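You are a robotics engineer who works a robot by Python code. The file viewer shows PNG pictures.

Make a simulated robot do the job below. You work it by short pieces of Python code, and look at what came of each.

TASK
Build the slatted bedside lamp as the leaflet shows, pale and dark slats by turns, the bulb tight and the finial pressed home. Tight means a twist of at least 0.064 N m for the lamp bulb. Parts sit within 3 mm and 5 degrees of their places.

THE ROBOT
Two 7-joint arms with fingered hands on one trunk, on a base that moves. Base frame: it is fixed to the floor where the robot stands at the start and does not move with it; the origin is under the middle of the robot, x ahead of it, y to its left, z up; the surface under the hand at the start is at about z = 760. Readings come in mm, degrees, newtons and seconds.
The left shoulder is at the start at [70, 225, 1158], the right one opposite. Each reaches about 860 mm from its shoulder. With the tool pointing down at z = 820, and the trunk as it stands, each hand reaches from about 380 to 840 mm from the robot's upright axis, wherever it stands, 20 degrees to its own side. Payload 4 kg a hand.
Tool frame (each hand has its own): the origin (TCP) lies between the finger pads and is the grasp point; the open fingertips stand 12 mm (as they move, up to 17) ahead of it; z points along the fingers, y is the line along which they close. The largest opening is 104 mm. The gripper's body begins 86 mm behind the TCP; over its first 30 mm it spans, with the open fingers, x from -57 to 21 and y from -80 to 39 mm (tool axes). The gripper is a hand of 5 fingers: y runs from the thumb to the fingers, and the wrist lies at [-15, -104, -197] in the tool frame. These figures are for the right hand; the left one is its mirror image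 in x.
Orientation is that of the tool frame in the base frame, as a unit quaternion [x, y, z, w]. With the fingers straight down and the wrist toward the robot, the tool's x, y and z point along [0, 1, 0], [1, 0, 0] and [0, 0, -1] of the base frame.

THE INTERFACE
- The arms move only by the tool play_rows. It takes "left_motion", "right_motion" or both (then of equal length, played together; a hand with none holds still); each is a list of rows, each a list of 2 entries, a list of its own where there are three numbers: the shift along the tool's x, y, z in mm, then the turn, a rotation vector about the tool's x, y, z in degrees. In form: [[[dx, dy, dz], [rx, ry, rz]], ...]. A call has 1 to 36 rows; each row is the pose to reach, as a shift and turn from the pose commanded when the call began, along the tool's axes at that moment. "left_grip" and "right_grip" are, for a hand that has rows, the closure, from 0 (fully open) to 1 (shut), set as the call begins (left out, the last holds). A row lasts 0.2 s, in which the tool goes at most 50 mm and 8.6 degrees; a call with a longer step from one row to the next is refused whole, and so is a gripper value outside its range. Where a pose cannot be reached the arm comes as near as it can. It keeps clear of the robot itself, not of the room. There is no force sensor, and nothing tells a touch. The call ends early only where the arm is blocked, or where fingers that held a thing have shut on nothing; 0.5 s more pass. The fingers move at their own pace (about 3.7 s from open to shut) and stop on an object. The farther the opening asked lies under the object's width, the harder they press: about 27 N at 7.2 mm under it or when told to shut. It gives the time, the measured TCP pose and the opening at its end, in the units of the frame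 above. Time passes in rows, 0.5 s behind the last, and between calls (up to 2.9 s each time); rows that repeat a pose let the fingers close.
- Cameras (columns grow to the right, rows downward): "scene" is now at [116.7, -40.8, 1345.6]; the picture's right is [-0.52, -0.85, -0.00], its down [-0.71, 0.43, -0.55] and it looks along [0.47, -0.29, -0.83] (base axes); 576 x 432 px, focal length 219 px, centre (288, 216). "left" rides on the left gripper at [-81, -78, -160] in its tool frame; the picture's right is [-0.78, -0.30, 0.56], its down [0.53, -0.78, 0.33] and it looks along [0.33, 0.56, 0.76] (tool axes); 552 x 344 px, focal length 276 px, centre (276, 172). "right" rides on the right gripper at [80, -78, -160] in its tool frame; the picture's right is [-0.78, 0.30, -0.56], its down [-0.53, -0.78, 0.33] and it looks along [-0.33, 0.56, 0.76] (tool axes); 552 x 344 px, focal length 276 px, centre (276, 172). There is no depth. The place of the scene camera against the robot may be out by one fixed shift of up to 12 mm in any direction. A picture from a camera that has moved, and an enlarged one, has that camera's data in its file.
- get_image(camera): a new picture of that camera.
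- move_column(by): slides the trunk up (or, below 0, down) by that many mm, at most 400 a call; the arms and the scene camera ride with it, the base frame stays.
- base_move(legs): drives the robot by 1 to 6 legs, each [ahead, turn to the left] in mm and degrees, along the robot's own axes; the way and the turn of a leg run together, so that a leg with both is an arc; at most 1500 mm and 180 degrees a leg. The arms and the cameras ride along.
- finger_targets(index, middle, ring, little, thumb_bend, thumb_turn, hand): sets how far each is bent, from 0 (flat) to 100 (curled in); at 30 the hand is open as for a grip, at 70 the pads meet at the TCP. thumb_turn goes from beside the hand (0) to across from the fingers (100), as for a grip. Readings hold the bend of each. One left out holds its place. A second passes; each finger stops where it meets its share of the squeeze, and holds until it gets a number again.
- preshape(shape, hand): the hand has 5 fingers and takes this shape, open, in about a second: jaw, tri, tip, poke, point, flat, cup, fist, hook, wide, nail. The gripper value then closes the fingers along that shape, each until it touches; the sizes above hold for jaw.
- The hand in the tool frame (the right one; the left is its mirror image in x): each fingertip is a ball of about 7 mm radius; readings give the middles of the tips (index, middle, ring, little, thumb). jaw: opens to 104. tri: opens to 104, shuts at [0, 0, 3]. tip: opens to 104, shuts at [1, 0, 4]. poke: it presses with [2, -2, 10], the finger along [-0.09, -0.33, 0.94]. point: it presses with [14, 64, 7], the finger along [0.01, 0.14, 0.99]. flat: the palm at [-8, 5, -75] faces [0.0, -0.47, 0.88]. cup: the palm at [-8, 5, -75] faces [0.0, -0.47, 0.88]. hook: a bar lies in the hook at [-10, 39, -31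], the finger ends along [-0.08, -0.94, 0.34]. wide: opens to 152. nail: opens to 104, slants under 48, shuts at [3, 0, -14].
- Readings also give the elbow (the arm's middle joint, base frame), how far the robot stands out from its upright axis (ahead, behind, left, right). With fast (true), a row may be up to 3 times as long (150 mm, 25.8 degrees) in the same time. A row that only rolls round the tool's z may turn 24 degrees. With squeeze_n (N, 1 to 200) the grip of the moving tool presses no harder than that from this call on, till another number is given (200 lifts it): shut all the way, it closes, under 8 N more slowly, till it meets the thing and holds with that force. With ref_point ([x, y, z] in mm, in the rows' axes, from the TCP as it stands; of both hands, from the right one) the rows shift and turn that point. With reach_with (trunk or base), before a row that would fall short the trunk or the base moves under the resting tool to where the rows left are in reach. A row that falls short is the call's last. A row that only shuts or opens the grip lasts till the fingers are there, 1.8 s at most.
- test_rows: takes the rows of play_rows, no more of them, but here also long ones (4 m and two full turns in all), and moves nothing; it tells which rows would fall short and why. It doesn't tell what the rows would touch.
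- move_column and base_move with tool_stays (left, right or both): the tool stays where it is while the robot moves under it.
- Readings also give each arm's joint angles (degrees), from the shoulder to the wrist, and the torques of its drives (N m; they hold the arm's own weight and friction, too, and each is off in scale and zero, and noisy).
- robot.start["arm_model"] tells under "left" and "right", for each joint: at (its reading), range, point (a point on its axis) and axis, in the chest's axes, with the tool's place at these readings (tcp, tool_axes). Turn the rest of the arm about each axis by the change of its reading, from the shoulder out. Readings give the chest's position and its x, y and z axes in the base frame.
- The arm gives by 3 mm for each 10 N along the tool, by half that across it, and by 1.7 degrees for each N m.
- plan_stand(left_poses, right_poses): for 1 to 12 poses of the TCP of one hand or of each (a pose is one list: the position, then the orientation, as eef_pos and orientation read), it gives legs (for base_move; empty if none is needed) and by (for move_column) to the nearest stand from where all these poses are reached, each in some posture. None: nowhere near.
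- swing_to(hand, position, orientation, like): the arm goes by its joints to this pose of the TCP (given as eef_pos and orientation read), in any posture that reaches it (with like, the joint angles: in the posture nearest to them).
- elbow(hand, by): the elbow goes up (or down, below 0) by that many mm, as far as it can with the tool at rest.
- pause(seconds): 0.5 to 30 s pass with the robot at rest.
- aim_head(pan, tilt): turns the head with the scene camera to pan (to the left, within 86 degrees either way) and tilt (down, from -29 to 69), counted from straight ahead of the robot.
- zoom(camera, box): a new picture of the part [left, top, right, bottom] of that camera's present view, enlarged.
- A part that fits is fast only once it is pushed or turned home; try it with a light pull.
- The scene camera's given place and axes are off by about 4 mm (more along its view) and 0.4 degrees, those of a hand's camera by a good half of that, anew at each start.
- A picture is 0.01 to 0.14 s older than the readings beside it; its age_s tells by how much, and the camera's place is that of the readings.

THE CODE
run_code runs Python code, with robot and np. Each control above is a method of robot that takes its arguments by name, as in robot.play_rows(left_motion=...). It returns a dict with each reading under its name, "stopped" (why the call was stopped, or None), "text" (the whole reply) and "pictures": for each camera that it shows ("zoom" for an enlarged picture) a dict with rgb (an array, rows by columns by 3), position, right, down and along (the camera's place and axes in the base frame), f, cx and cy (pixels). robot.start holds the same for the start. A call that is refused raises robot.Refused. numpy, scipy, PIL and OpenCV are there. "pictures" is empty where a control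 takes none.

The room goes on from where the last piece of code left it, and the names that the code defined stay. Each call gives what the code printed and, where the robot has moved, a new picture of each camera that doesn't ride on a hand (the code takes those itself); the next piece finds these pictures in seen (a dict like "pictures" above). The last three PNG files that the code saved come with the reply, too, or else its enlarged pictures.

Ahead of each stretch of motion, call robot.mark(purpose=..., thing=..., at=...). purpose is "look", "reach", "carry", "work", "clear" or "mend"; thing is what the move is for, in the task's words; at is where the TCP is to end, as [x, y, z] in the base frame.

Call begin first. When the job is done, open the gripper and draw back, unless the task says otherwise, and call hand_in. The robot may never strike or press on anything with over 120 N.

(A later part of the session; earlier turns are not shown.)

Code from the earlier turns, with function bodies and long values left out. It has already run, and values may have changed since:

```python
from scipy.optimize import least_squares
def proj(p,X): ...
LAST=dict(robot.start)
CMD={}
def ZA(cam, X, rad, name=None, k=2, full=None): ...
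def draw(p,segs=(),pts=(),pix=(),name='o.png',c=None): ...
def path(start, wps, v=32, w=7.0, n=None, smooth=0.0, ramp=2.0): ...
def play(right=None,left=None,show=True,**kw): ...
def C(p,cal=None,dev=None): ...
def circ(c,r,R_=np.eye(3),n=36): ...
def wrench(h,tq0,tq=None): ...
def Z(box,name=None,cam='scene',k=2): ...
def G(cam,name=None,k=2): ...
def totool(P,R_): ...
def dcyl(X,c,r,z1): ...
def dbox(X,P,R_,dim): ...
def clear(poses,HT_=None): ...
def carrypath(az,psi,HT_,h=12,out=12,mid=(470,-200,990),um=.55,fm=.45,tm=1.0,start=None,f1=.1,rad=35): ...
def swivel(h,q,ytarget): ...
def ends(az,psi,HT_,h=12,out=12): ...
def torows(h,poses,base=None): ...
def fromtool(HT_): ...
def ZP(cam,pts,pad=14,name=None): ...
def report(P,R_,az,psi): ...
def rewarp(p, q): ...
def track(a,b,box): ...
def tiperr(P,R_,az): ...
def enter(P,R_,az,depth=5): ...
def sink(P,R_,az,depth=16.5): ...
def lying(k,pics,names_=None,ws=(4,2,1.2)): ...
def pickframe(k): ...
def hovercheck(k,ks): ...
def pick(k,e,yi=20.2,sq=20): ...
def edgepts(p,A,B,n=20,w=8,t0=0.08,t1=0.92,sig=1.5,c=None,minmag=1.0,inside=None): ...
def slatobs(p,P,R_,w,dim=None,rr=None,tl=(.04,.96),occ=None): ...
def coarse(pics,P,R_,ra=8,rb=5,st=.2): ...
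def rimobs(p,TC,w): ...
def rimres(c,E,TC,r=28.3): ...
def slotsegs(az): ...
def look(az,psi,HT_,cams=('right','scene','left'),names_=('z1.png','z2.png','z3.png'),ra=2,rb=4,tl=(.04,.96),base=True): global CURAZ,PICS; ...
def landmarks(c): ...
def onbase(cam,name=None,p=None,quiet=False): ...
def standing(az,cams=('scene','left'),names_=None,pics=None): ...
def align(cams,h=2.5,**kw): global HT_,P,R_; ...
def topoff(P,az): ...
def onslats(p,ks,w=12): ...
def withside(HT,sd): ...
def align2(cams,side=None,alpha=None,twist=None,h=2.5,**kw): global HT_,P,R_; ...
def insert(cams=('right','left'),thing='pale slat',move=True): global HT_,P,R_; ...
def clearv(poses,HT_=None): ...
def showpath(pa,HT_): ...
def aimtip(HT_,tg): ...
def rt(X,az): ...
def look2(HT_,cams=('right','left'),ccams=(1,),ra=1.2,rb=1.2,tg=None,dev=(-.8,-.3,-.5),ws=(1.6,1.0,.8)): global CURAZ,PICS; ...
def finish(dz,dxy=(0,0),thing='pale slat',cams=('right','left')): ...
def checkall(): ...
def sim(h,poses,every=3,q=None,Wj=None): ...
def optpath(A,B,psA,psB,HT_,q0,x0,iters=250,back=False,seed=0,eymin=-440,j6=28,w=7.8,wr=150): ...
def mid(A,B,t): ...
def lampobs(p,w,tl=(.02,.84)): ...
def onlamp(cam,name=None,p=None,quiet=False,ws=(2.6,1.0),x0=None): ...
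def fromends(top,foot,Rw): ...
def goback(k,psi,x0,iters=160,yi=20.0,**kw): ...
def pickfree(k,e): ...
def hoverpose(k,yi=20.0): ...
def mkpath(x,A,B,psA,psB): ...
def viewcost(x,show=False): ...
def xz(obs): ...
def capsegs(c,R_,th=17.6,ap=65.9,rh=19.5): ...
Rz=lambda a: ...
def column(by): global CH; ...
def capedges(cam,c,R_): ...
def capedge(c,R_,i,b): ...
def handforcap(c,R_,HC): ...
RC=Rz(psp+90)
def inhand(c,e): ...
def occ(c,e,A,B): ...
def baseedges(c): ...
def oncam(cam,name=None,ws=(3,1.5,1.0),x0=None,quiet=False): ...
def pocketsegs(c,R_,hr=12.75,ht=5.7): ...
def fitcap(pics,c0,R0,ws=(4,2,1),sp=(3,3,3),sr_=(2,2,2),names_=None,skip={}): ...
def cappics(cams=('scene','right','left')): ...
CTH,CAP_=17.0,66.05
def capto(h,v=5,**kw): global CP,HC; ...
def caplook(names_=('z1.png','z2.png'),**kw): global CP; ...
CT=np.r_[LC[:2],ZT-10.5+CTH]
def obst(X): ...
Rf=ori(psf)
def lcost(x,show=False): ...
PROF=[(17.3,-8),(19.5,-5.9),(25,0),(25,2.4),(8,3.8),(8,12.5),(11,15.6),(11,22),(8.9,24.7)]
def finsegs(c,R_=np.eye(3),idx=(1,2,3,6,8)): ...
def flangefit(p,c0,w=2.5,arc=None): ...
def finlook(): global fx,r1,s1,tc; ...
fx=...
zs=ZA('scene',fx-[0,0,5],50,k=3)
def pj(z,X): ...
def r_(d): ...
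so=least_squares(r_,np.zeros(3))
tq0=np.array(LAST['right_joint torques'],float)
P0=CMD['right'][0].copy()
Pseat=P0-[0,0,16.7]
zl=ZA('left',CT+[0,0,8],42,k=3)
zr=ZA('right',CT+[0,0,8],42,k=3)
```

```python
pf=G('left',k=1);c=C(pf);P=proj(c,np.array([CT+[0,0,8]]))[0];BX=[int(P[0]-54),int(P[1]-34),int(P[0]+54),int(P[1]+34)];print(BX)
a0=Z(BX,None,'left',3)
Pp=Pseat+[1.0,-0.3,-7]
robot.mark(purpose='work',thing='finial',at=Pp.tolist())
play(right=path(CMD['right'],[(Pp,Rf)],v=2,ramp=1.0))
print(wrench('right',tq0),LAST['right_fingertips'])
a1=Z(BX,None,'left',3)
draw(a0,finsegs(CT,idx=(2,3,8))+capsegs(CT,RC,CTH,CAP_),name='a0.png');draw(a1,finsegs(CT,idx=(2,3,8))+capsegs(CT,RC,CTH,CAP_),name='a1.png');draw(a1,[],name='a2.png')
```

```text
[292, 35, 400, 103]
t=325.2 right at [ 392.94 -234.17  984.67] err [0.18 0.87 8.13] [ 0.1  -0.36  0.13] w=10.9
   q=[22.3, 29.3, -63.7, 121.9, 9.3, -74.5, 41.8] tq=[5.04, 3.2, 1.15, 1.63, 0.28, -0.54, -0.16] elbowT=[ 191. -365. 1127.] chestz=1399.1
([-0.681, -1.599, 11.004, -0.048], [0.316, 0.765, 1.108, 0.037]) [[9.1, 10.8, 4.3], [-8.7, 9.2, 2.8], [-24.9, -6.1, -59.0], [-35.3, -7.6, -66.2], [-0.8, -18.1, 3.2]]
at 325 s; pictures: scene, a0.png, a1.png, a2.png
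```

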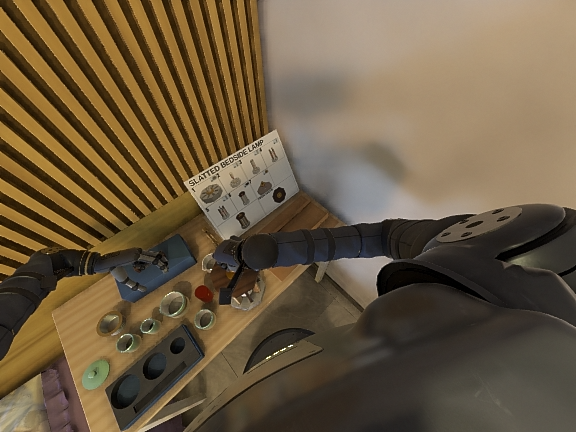

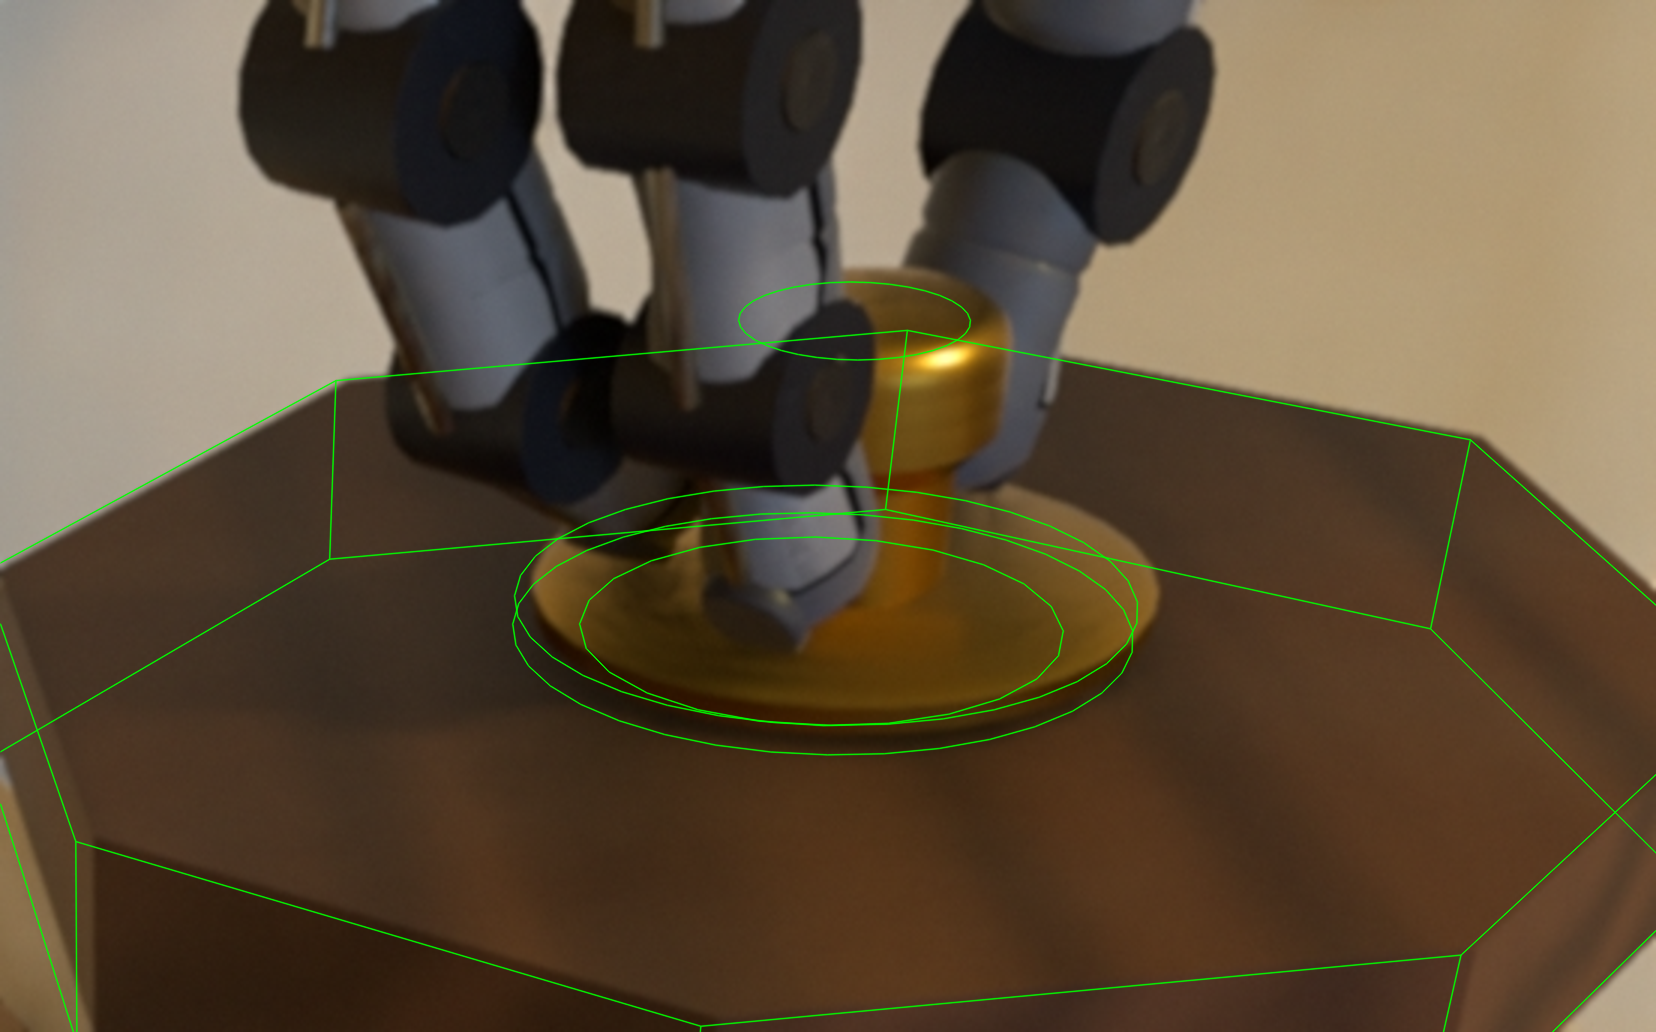

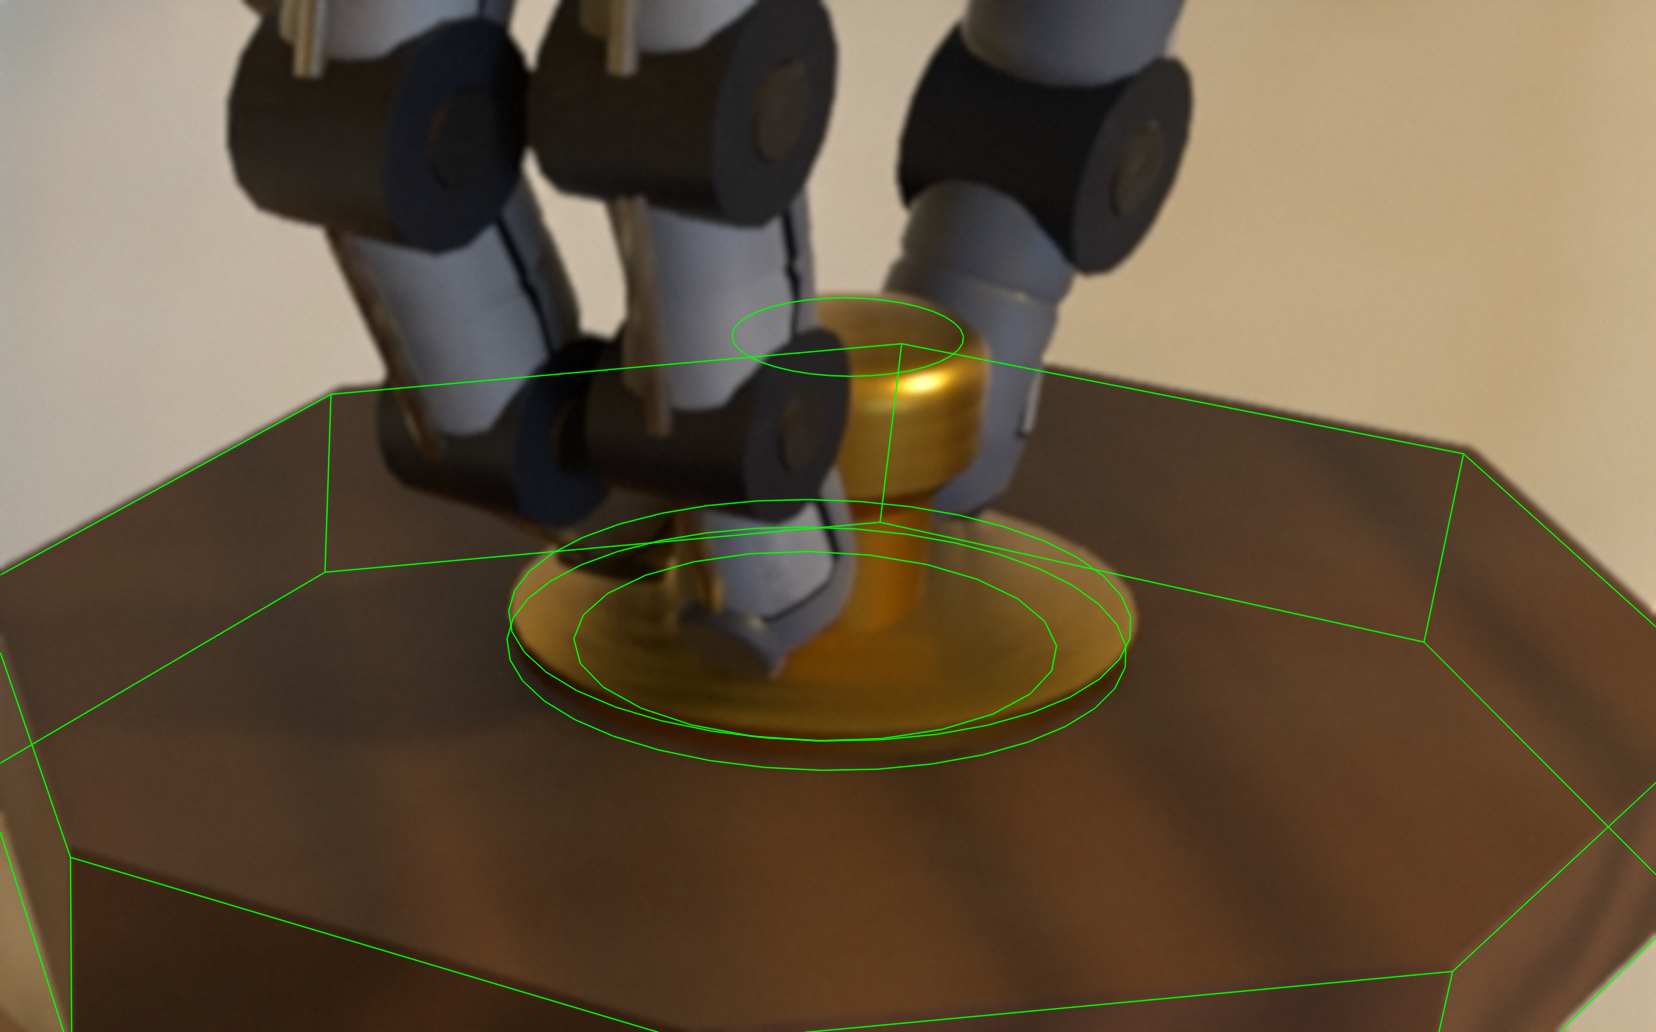

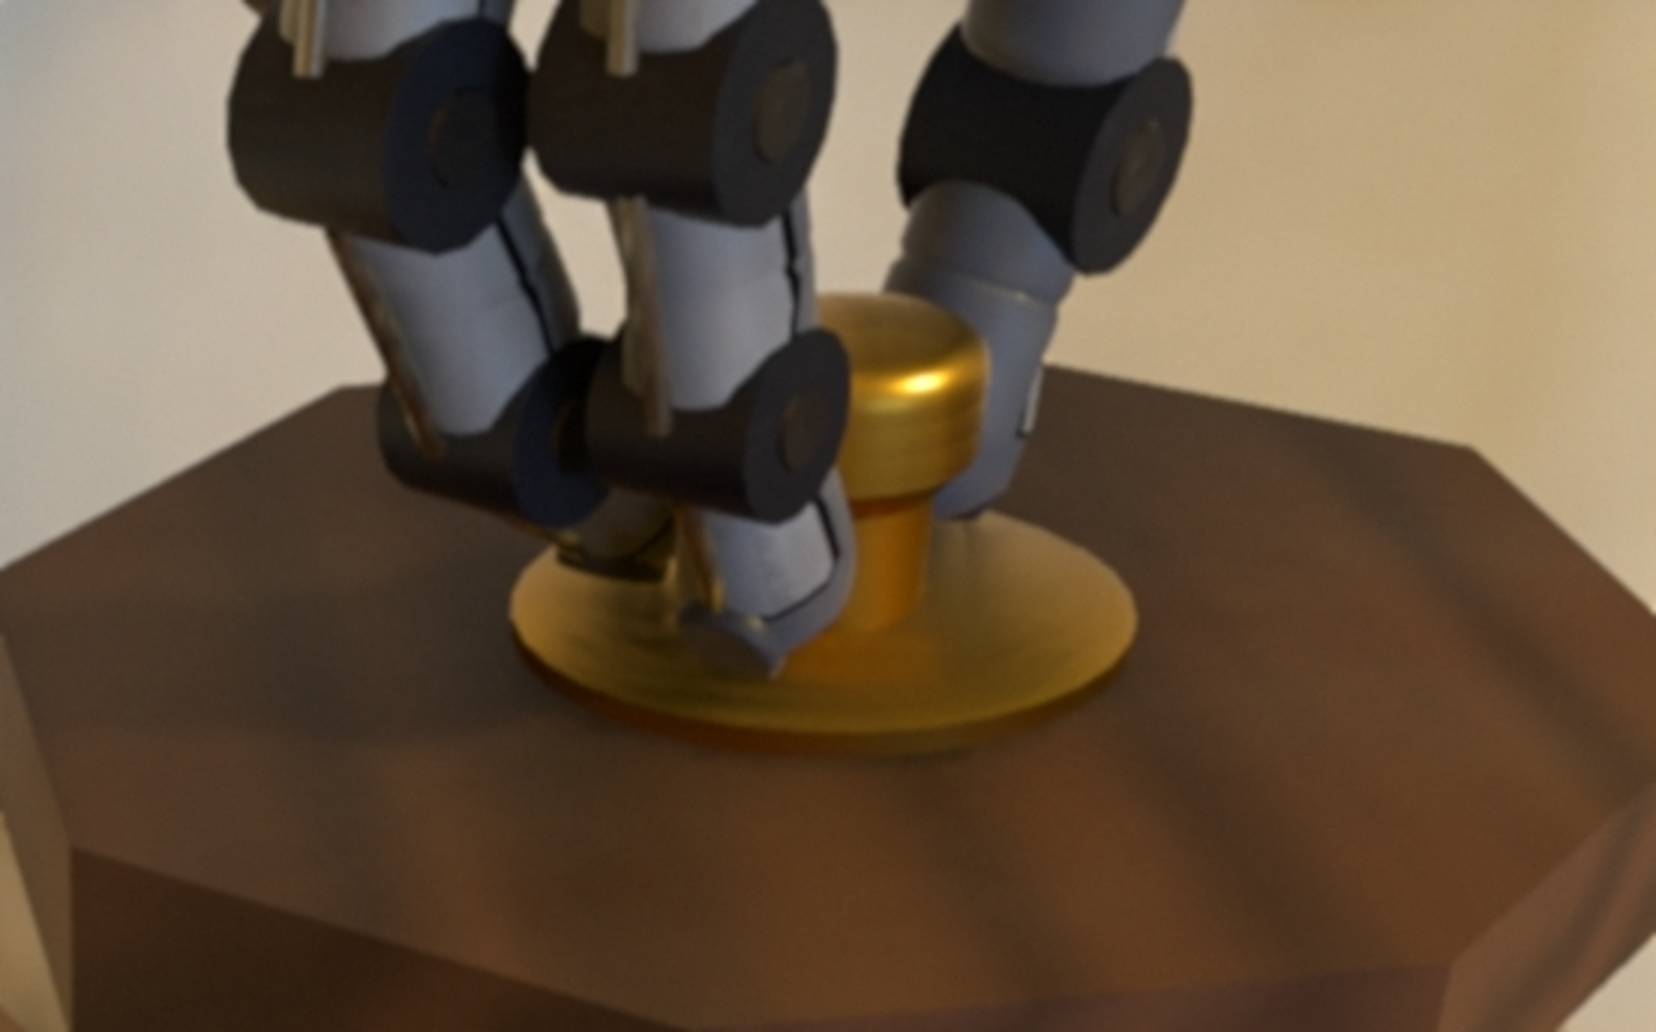

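```python
Pp2=Pp+[-0.8,-0.6,-11]
robot.mark(purpose='work',thing='finial',at=Pp2.tolist())
play(right=path(CMD['right'],[(Pp2,Rf)],v=2.5,ramp=1.0))
print(wrench('right',tq0),LAST['right_fingertips'])
oncam('left')
a2=Z(BX,None,'left',3)
draw(a2,finsegs(CT,idx=(2,3,8))+capsegs(CT,RC,CTH,CAP_),name='a1.png');draw(a2,[],name='a2.png');G('left','gl.png')
```

```text
t=326.9 right at [ 394.43 -232.63  984.56] err [ 2.47  3.01 19.02] [ 0.31 -0.76  0.18] w=12.0
   q=[22.3, 29.2, -63.5, 121.4, 9.5, -73.8, 41.7] tq=[-0.9, 6.04, -3.16, -5.11, 1.11, -1.95, -0.38] elbowT=[ 191. -365. 1127.] chestz=1397.4
([-0.524, 0.715, 31.608, -0.132], [0.316, 0.768, 1.111, 0.037]) [[9.5, 11.0, 4.1], [-8.7, 7.8, 3.1], [-24.4, -4.7, -62.9], [-37.8, -5.7, -69.3], [-0.8, -18.1, 3.2]]
left dev [ 0.73 -0.29  0.02  0.07 -0.09  0.  ] res [ 0.4  0.4  1.   0.5 -0.4  0.5 -2.1] [-0.1  0.6 -0.1  0.9 -1.   0.5 -1.9  0.   0.2]
at 327 s; pictures: scene, a1.png, a2.png, gl.png
```

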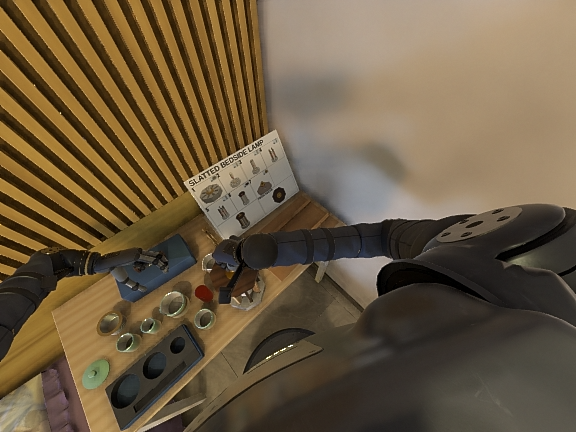

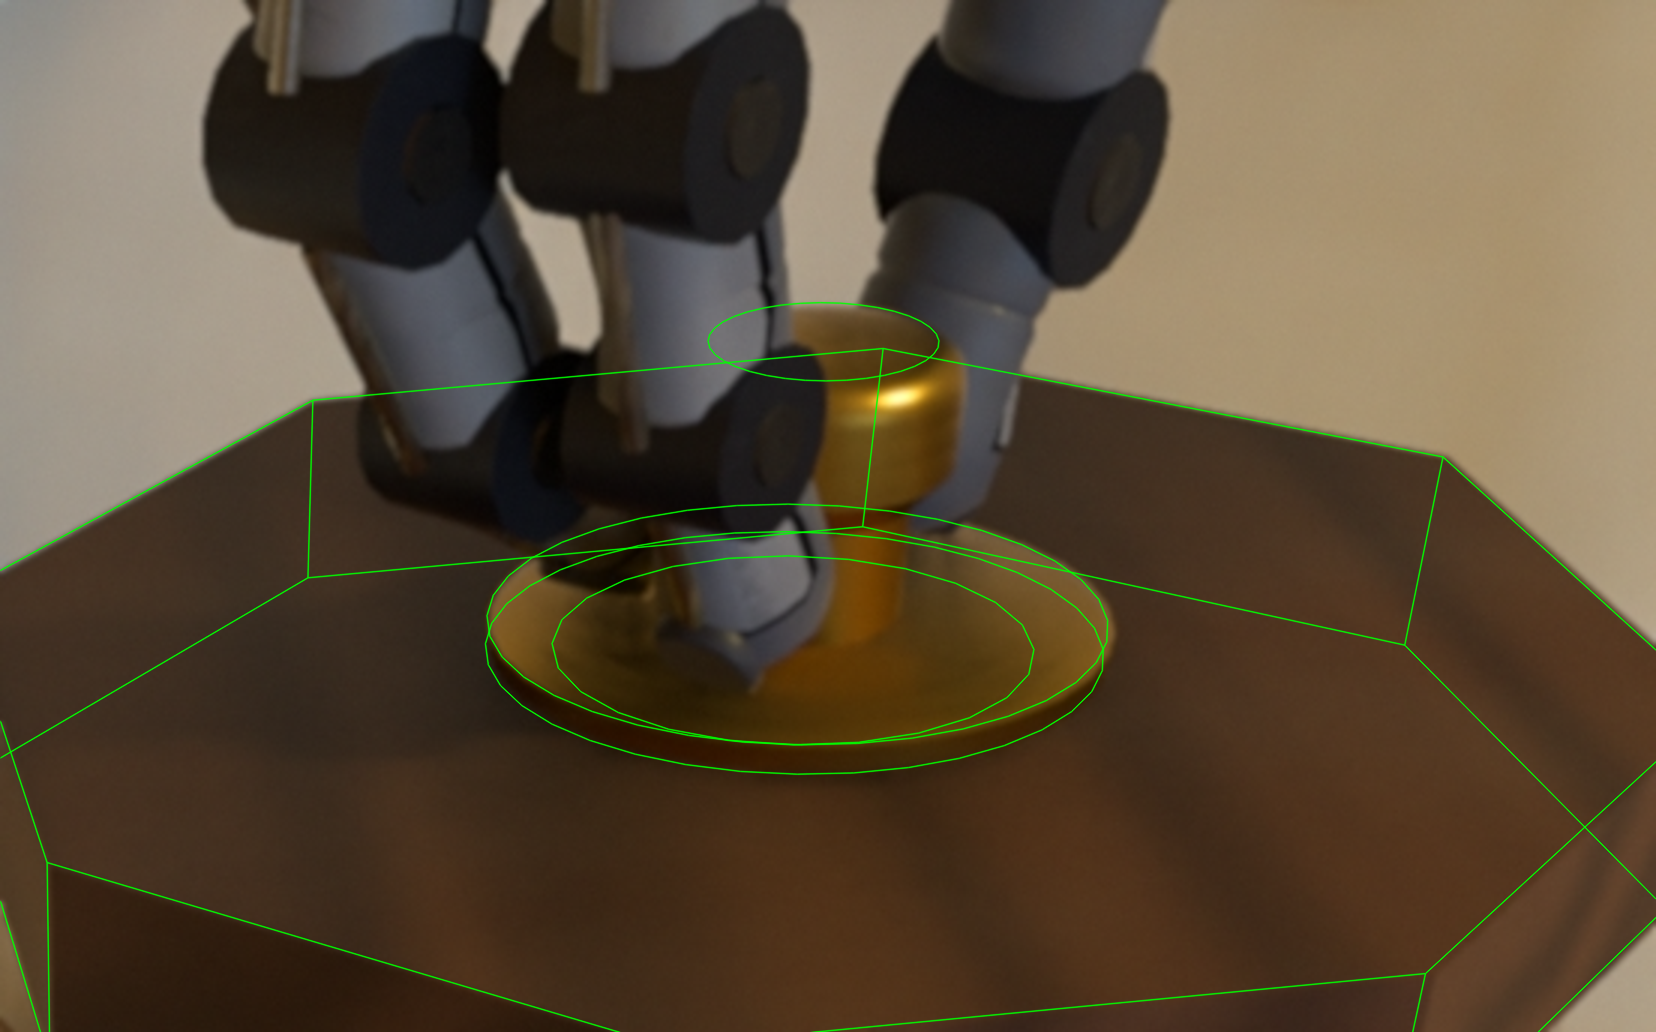

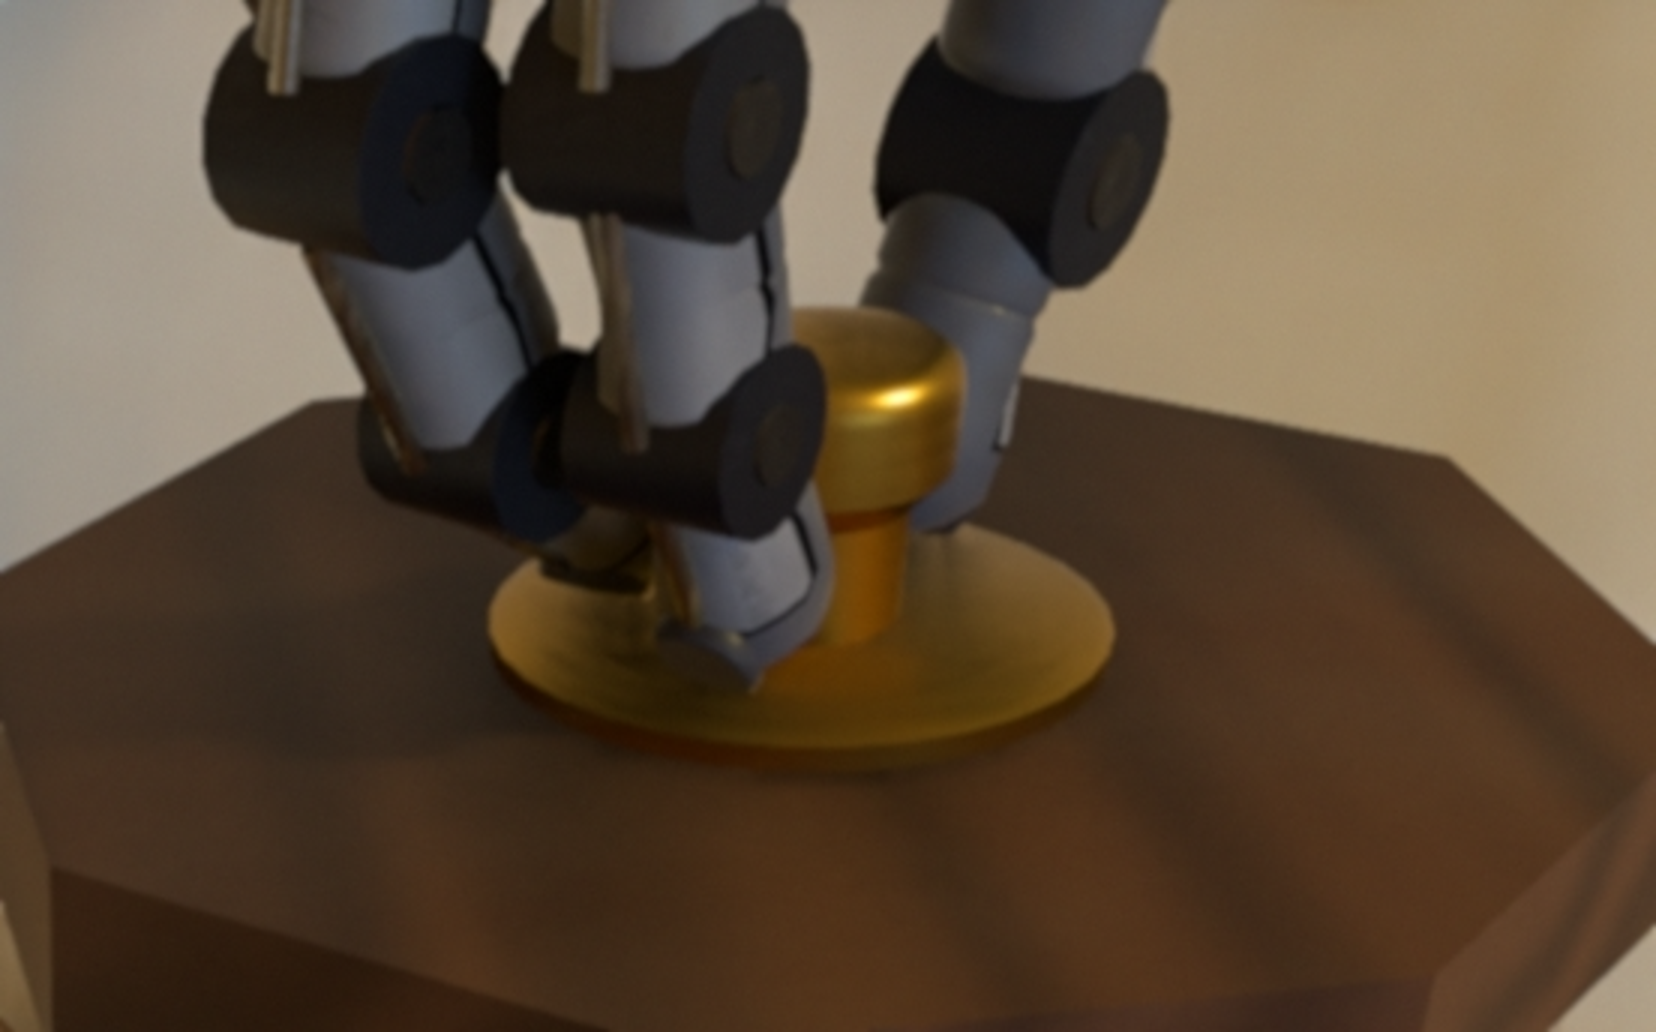

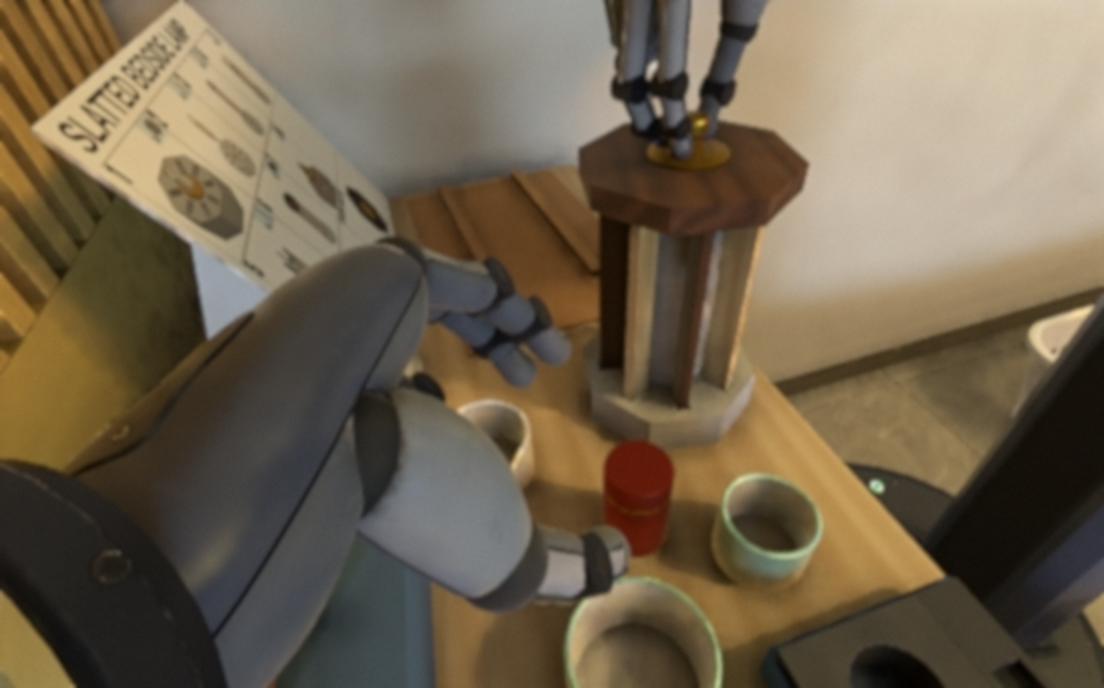

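```python
Pu=np.array([392.6,-234.6,989.0])
robot.mark(purpose='work',thing='finial',at=Pu.tolist())
play(right=path(CMD['right'],[(np.array([392.6,-234.7,983]),Rf,5),(Pu,Rf,2)],ramp=1.0))
print(wrench('right',tq0),LAST['right_fingertips'])
oncam('left')
a3=Z(BX,None,'left',3)
draw(a3,finsegs(CT,idx=(2,3,8))+capsegs(CT,RC,CTH,CAP_),name='a1.png');draw(a3,[],name='a2.png');oncam('left',name='ol.png',quiet=True)
```

```text
t=329.0 right at [ 392.38 -233.86  989.98] err [-0.22  0.74  0.98] [-0.04  0.12  0.06] w=10.5
   q=[23.4, 29.4, -64.1, 123.0, 10.0, -76.2, 42.3] tq=[9.1, 0.48, 4.18, 5.85, -0.56, 0.77, 0.03] elbowT=[ 197. -367. 1128.] chestz=1397.8
([-0.254, -0.034, -1.171, 0.011], [0.317, 0.757, 1.095, 0.037]) [[8.7, 11.5, 5.5], [-8.8, 9.6, 2.7], [-25.9, -6.2, -59.1], [-36.2, -6.8, -64.8], [-0.8, -18.1, 3.2]]
left dev [ 0.47 -0.08 -1.46  0.07 -0.08  0.04] res [ 0.3  1.5  1.3  0.6 -0.3  0.4 -2. ] [-0.9  1.3  0.6  0.   1.1 -0.9  0.6 -1.8 -0.2  1.9]
at 329 s; pictures: scene, a1.png, a2.png, ol.png
```

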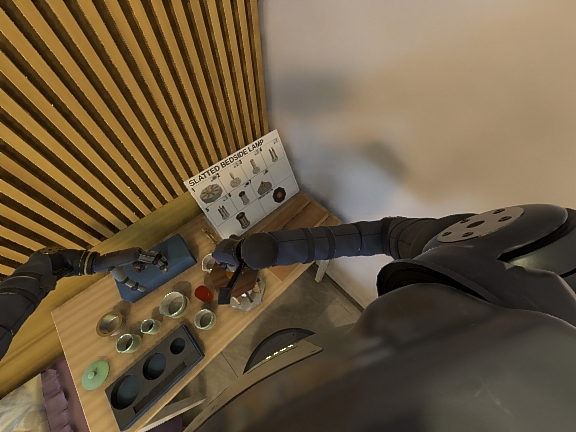

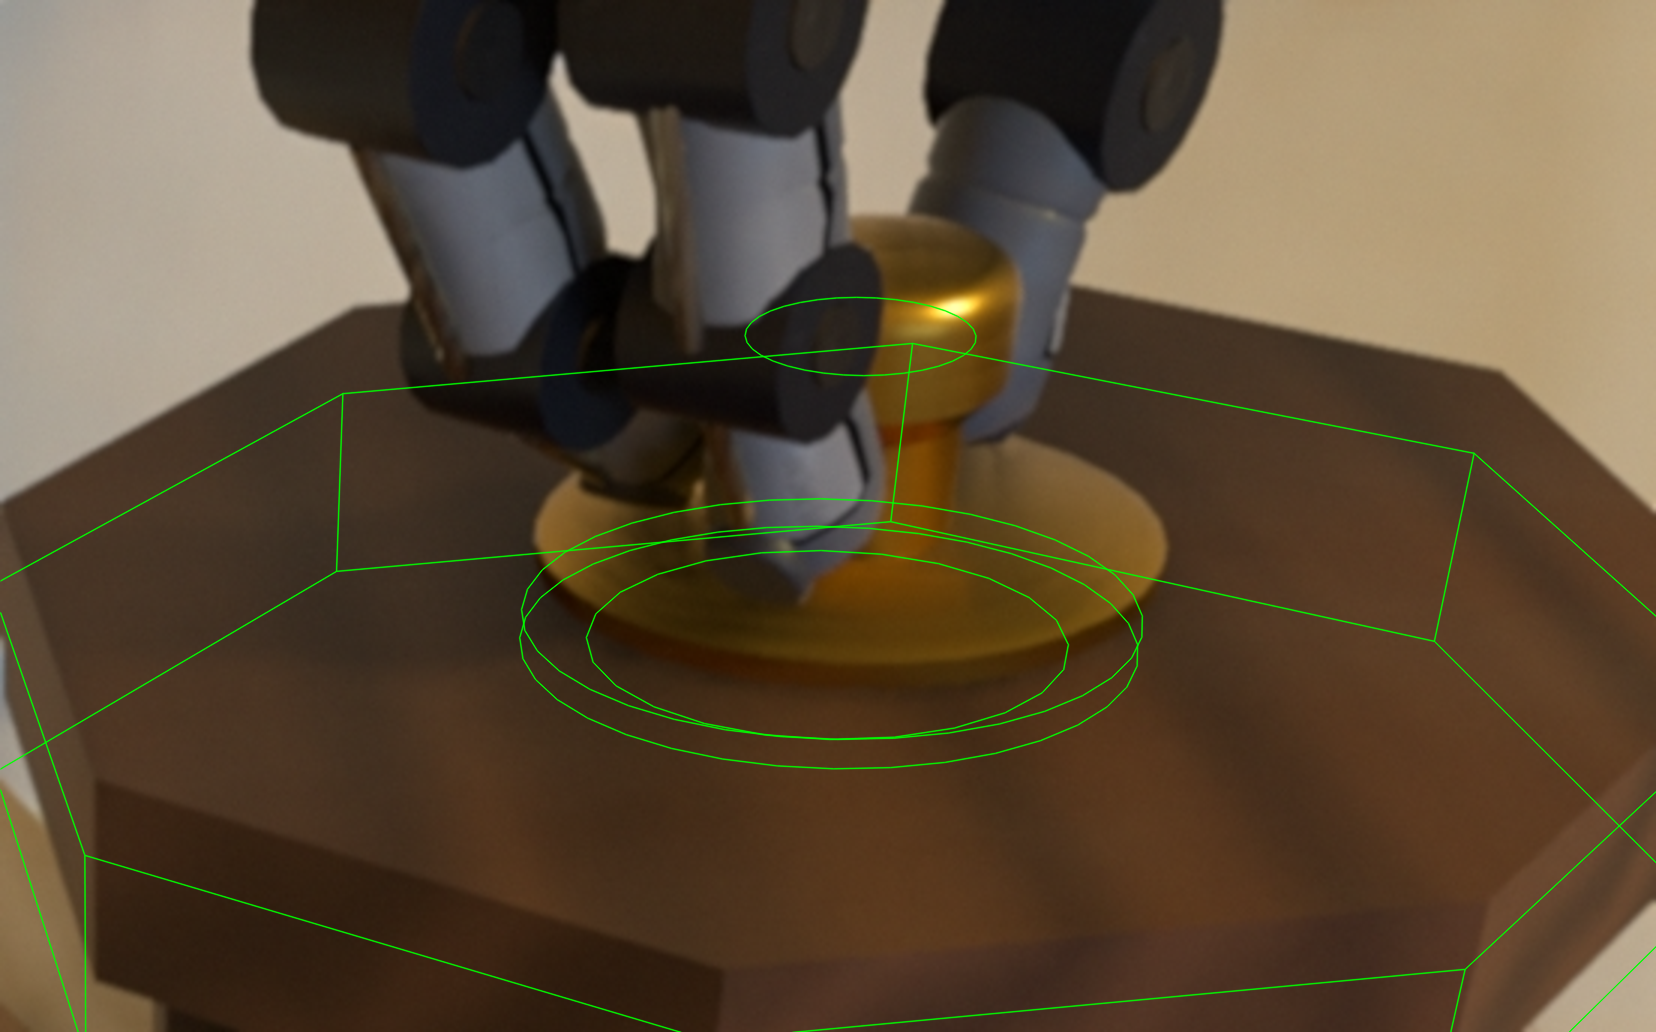

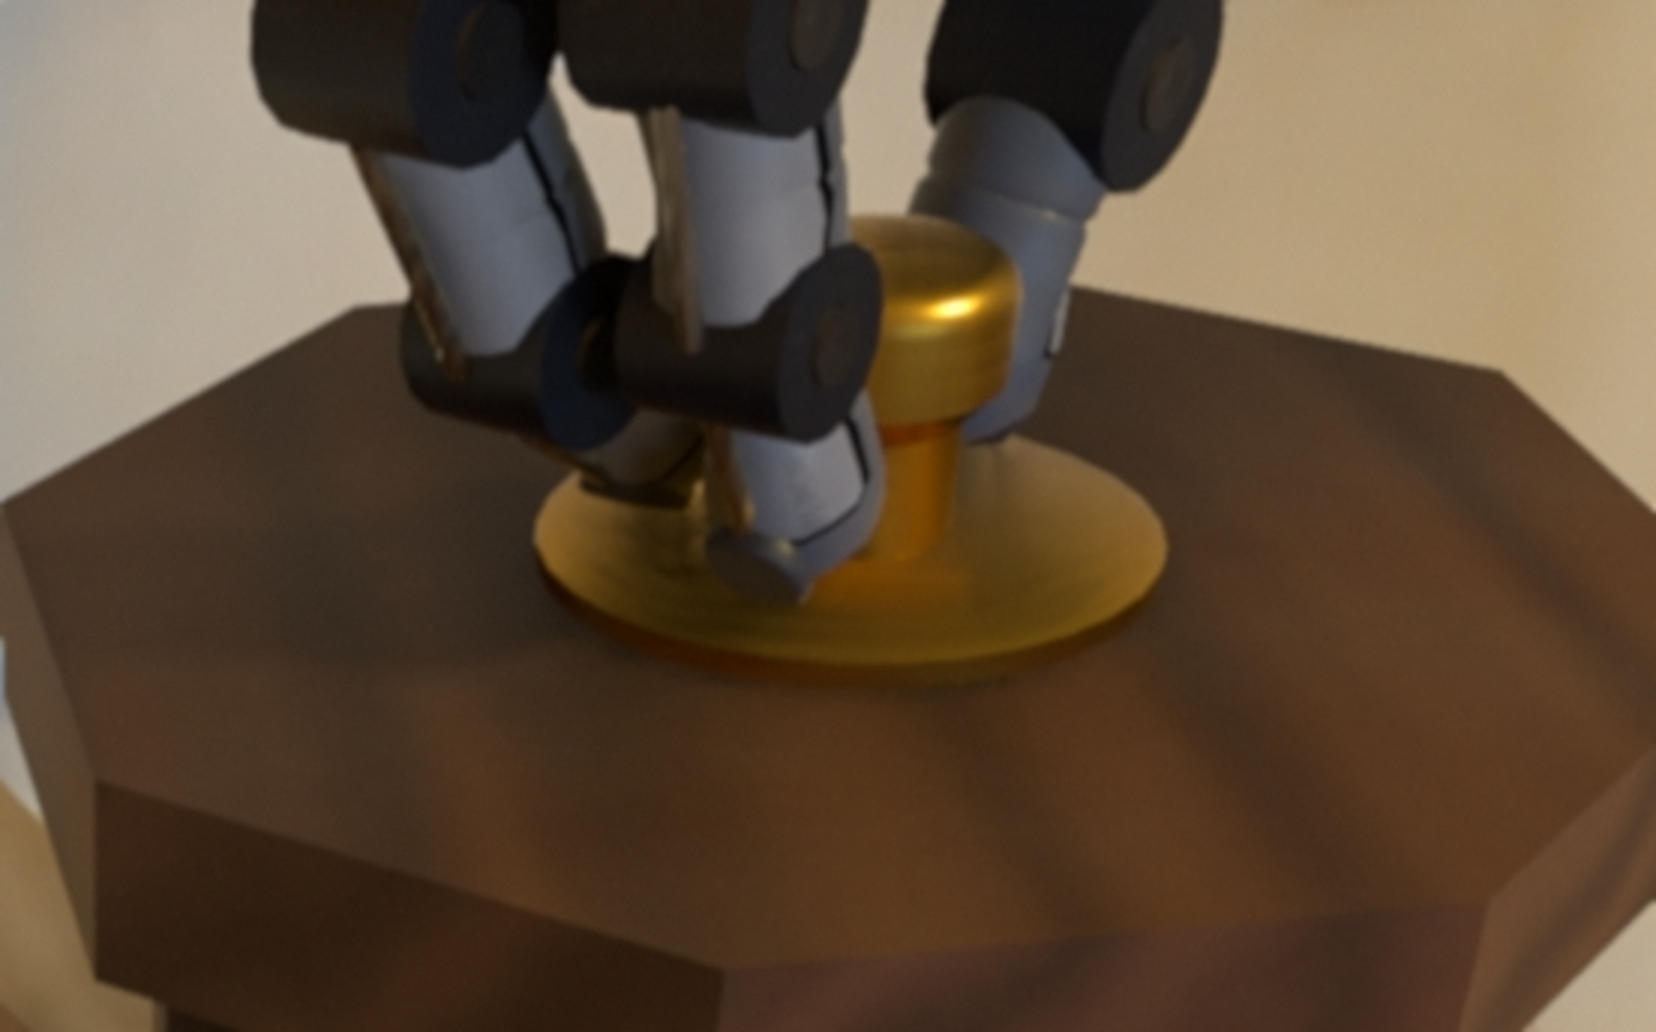

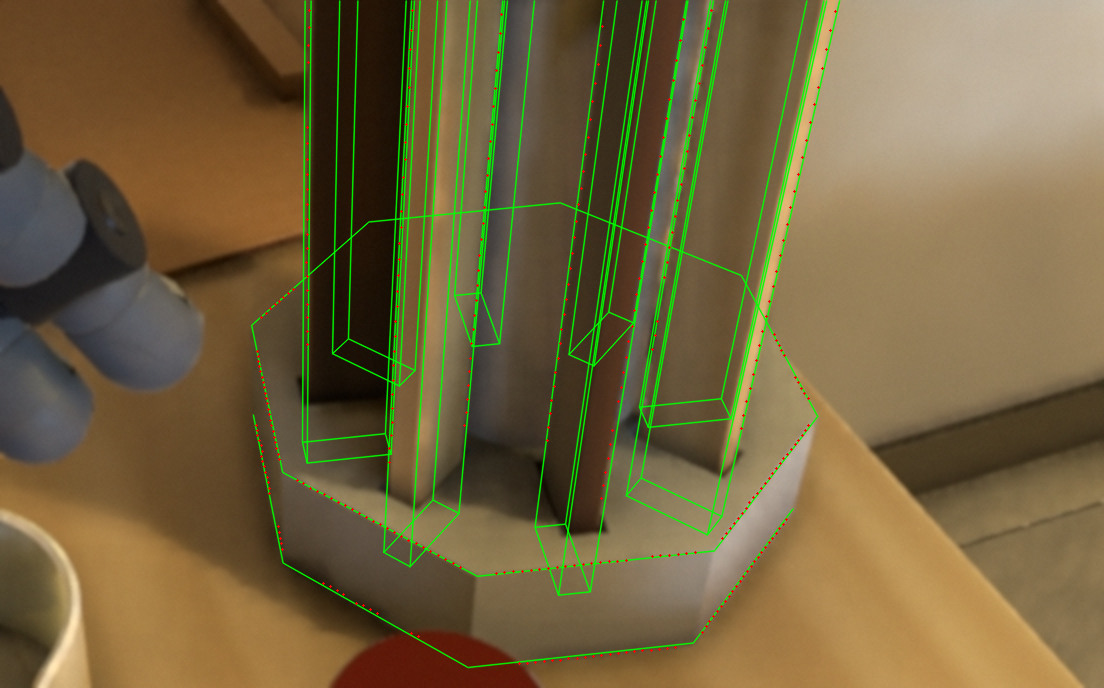

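```python
Z([185,125,305,240],'leaf.png','scene',3);Z([235,165,300,225],'leaf2.png','scene',3);Z([198,175,262,238],'leaf3.png','scene',3)
```

```text
at 329 s; pictures: leaf.png, leaf2.png, leaf3.png
```

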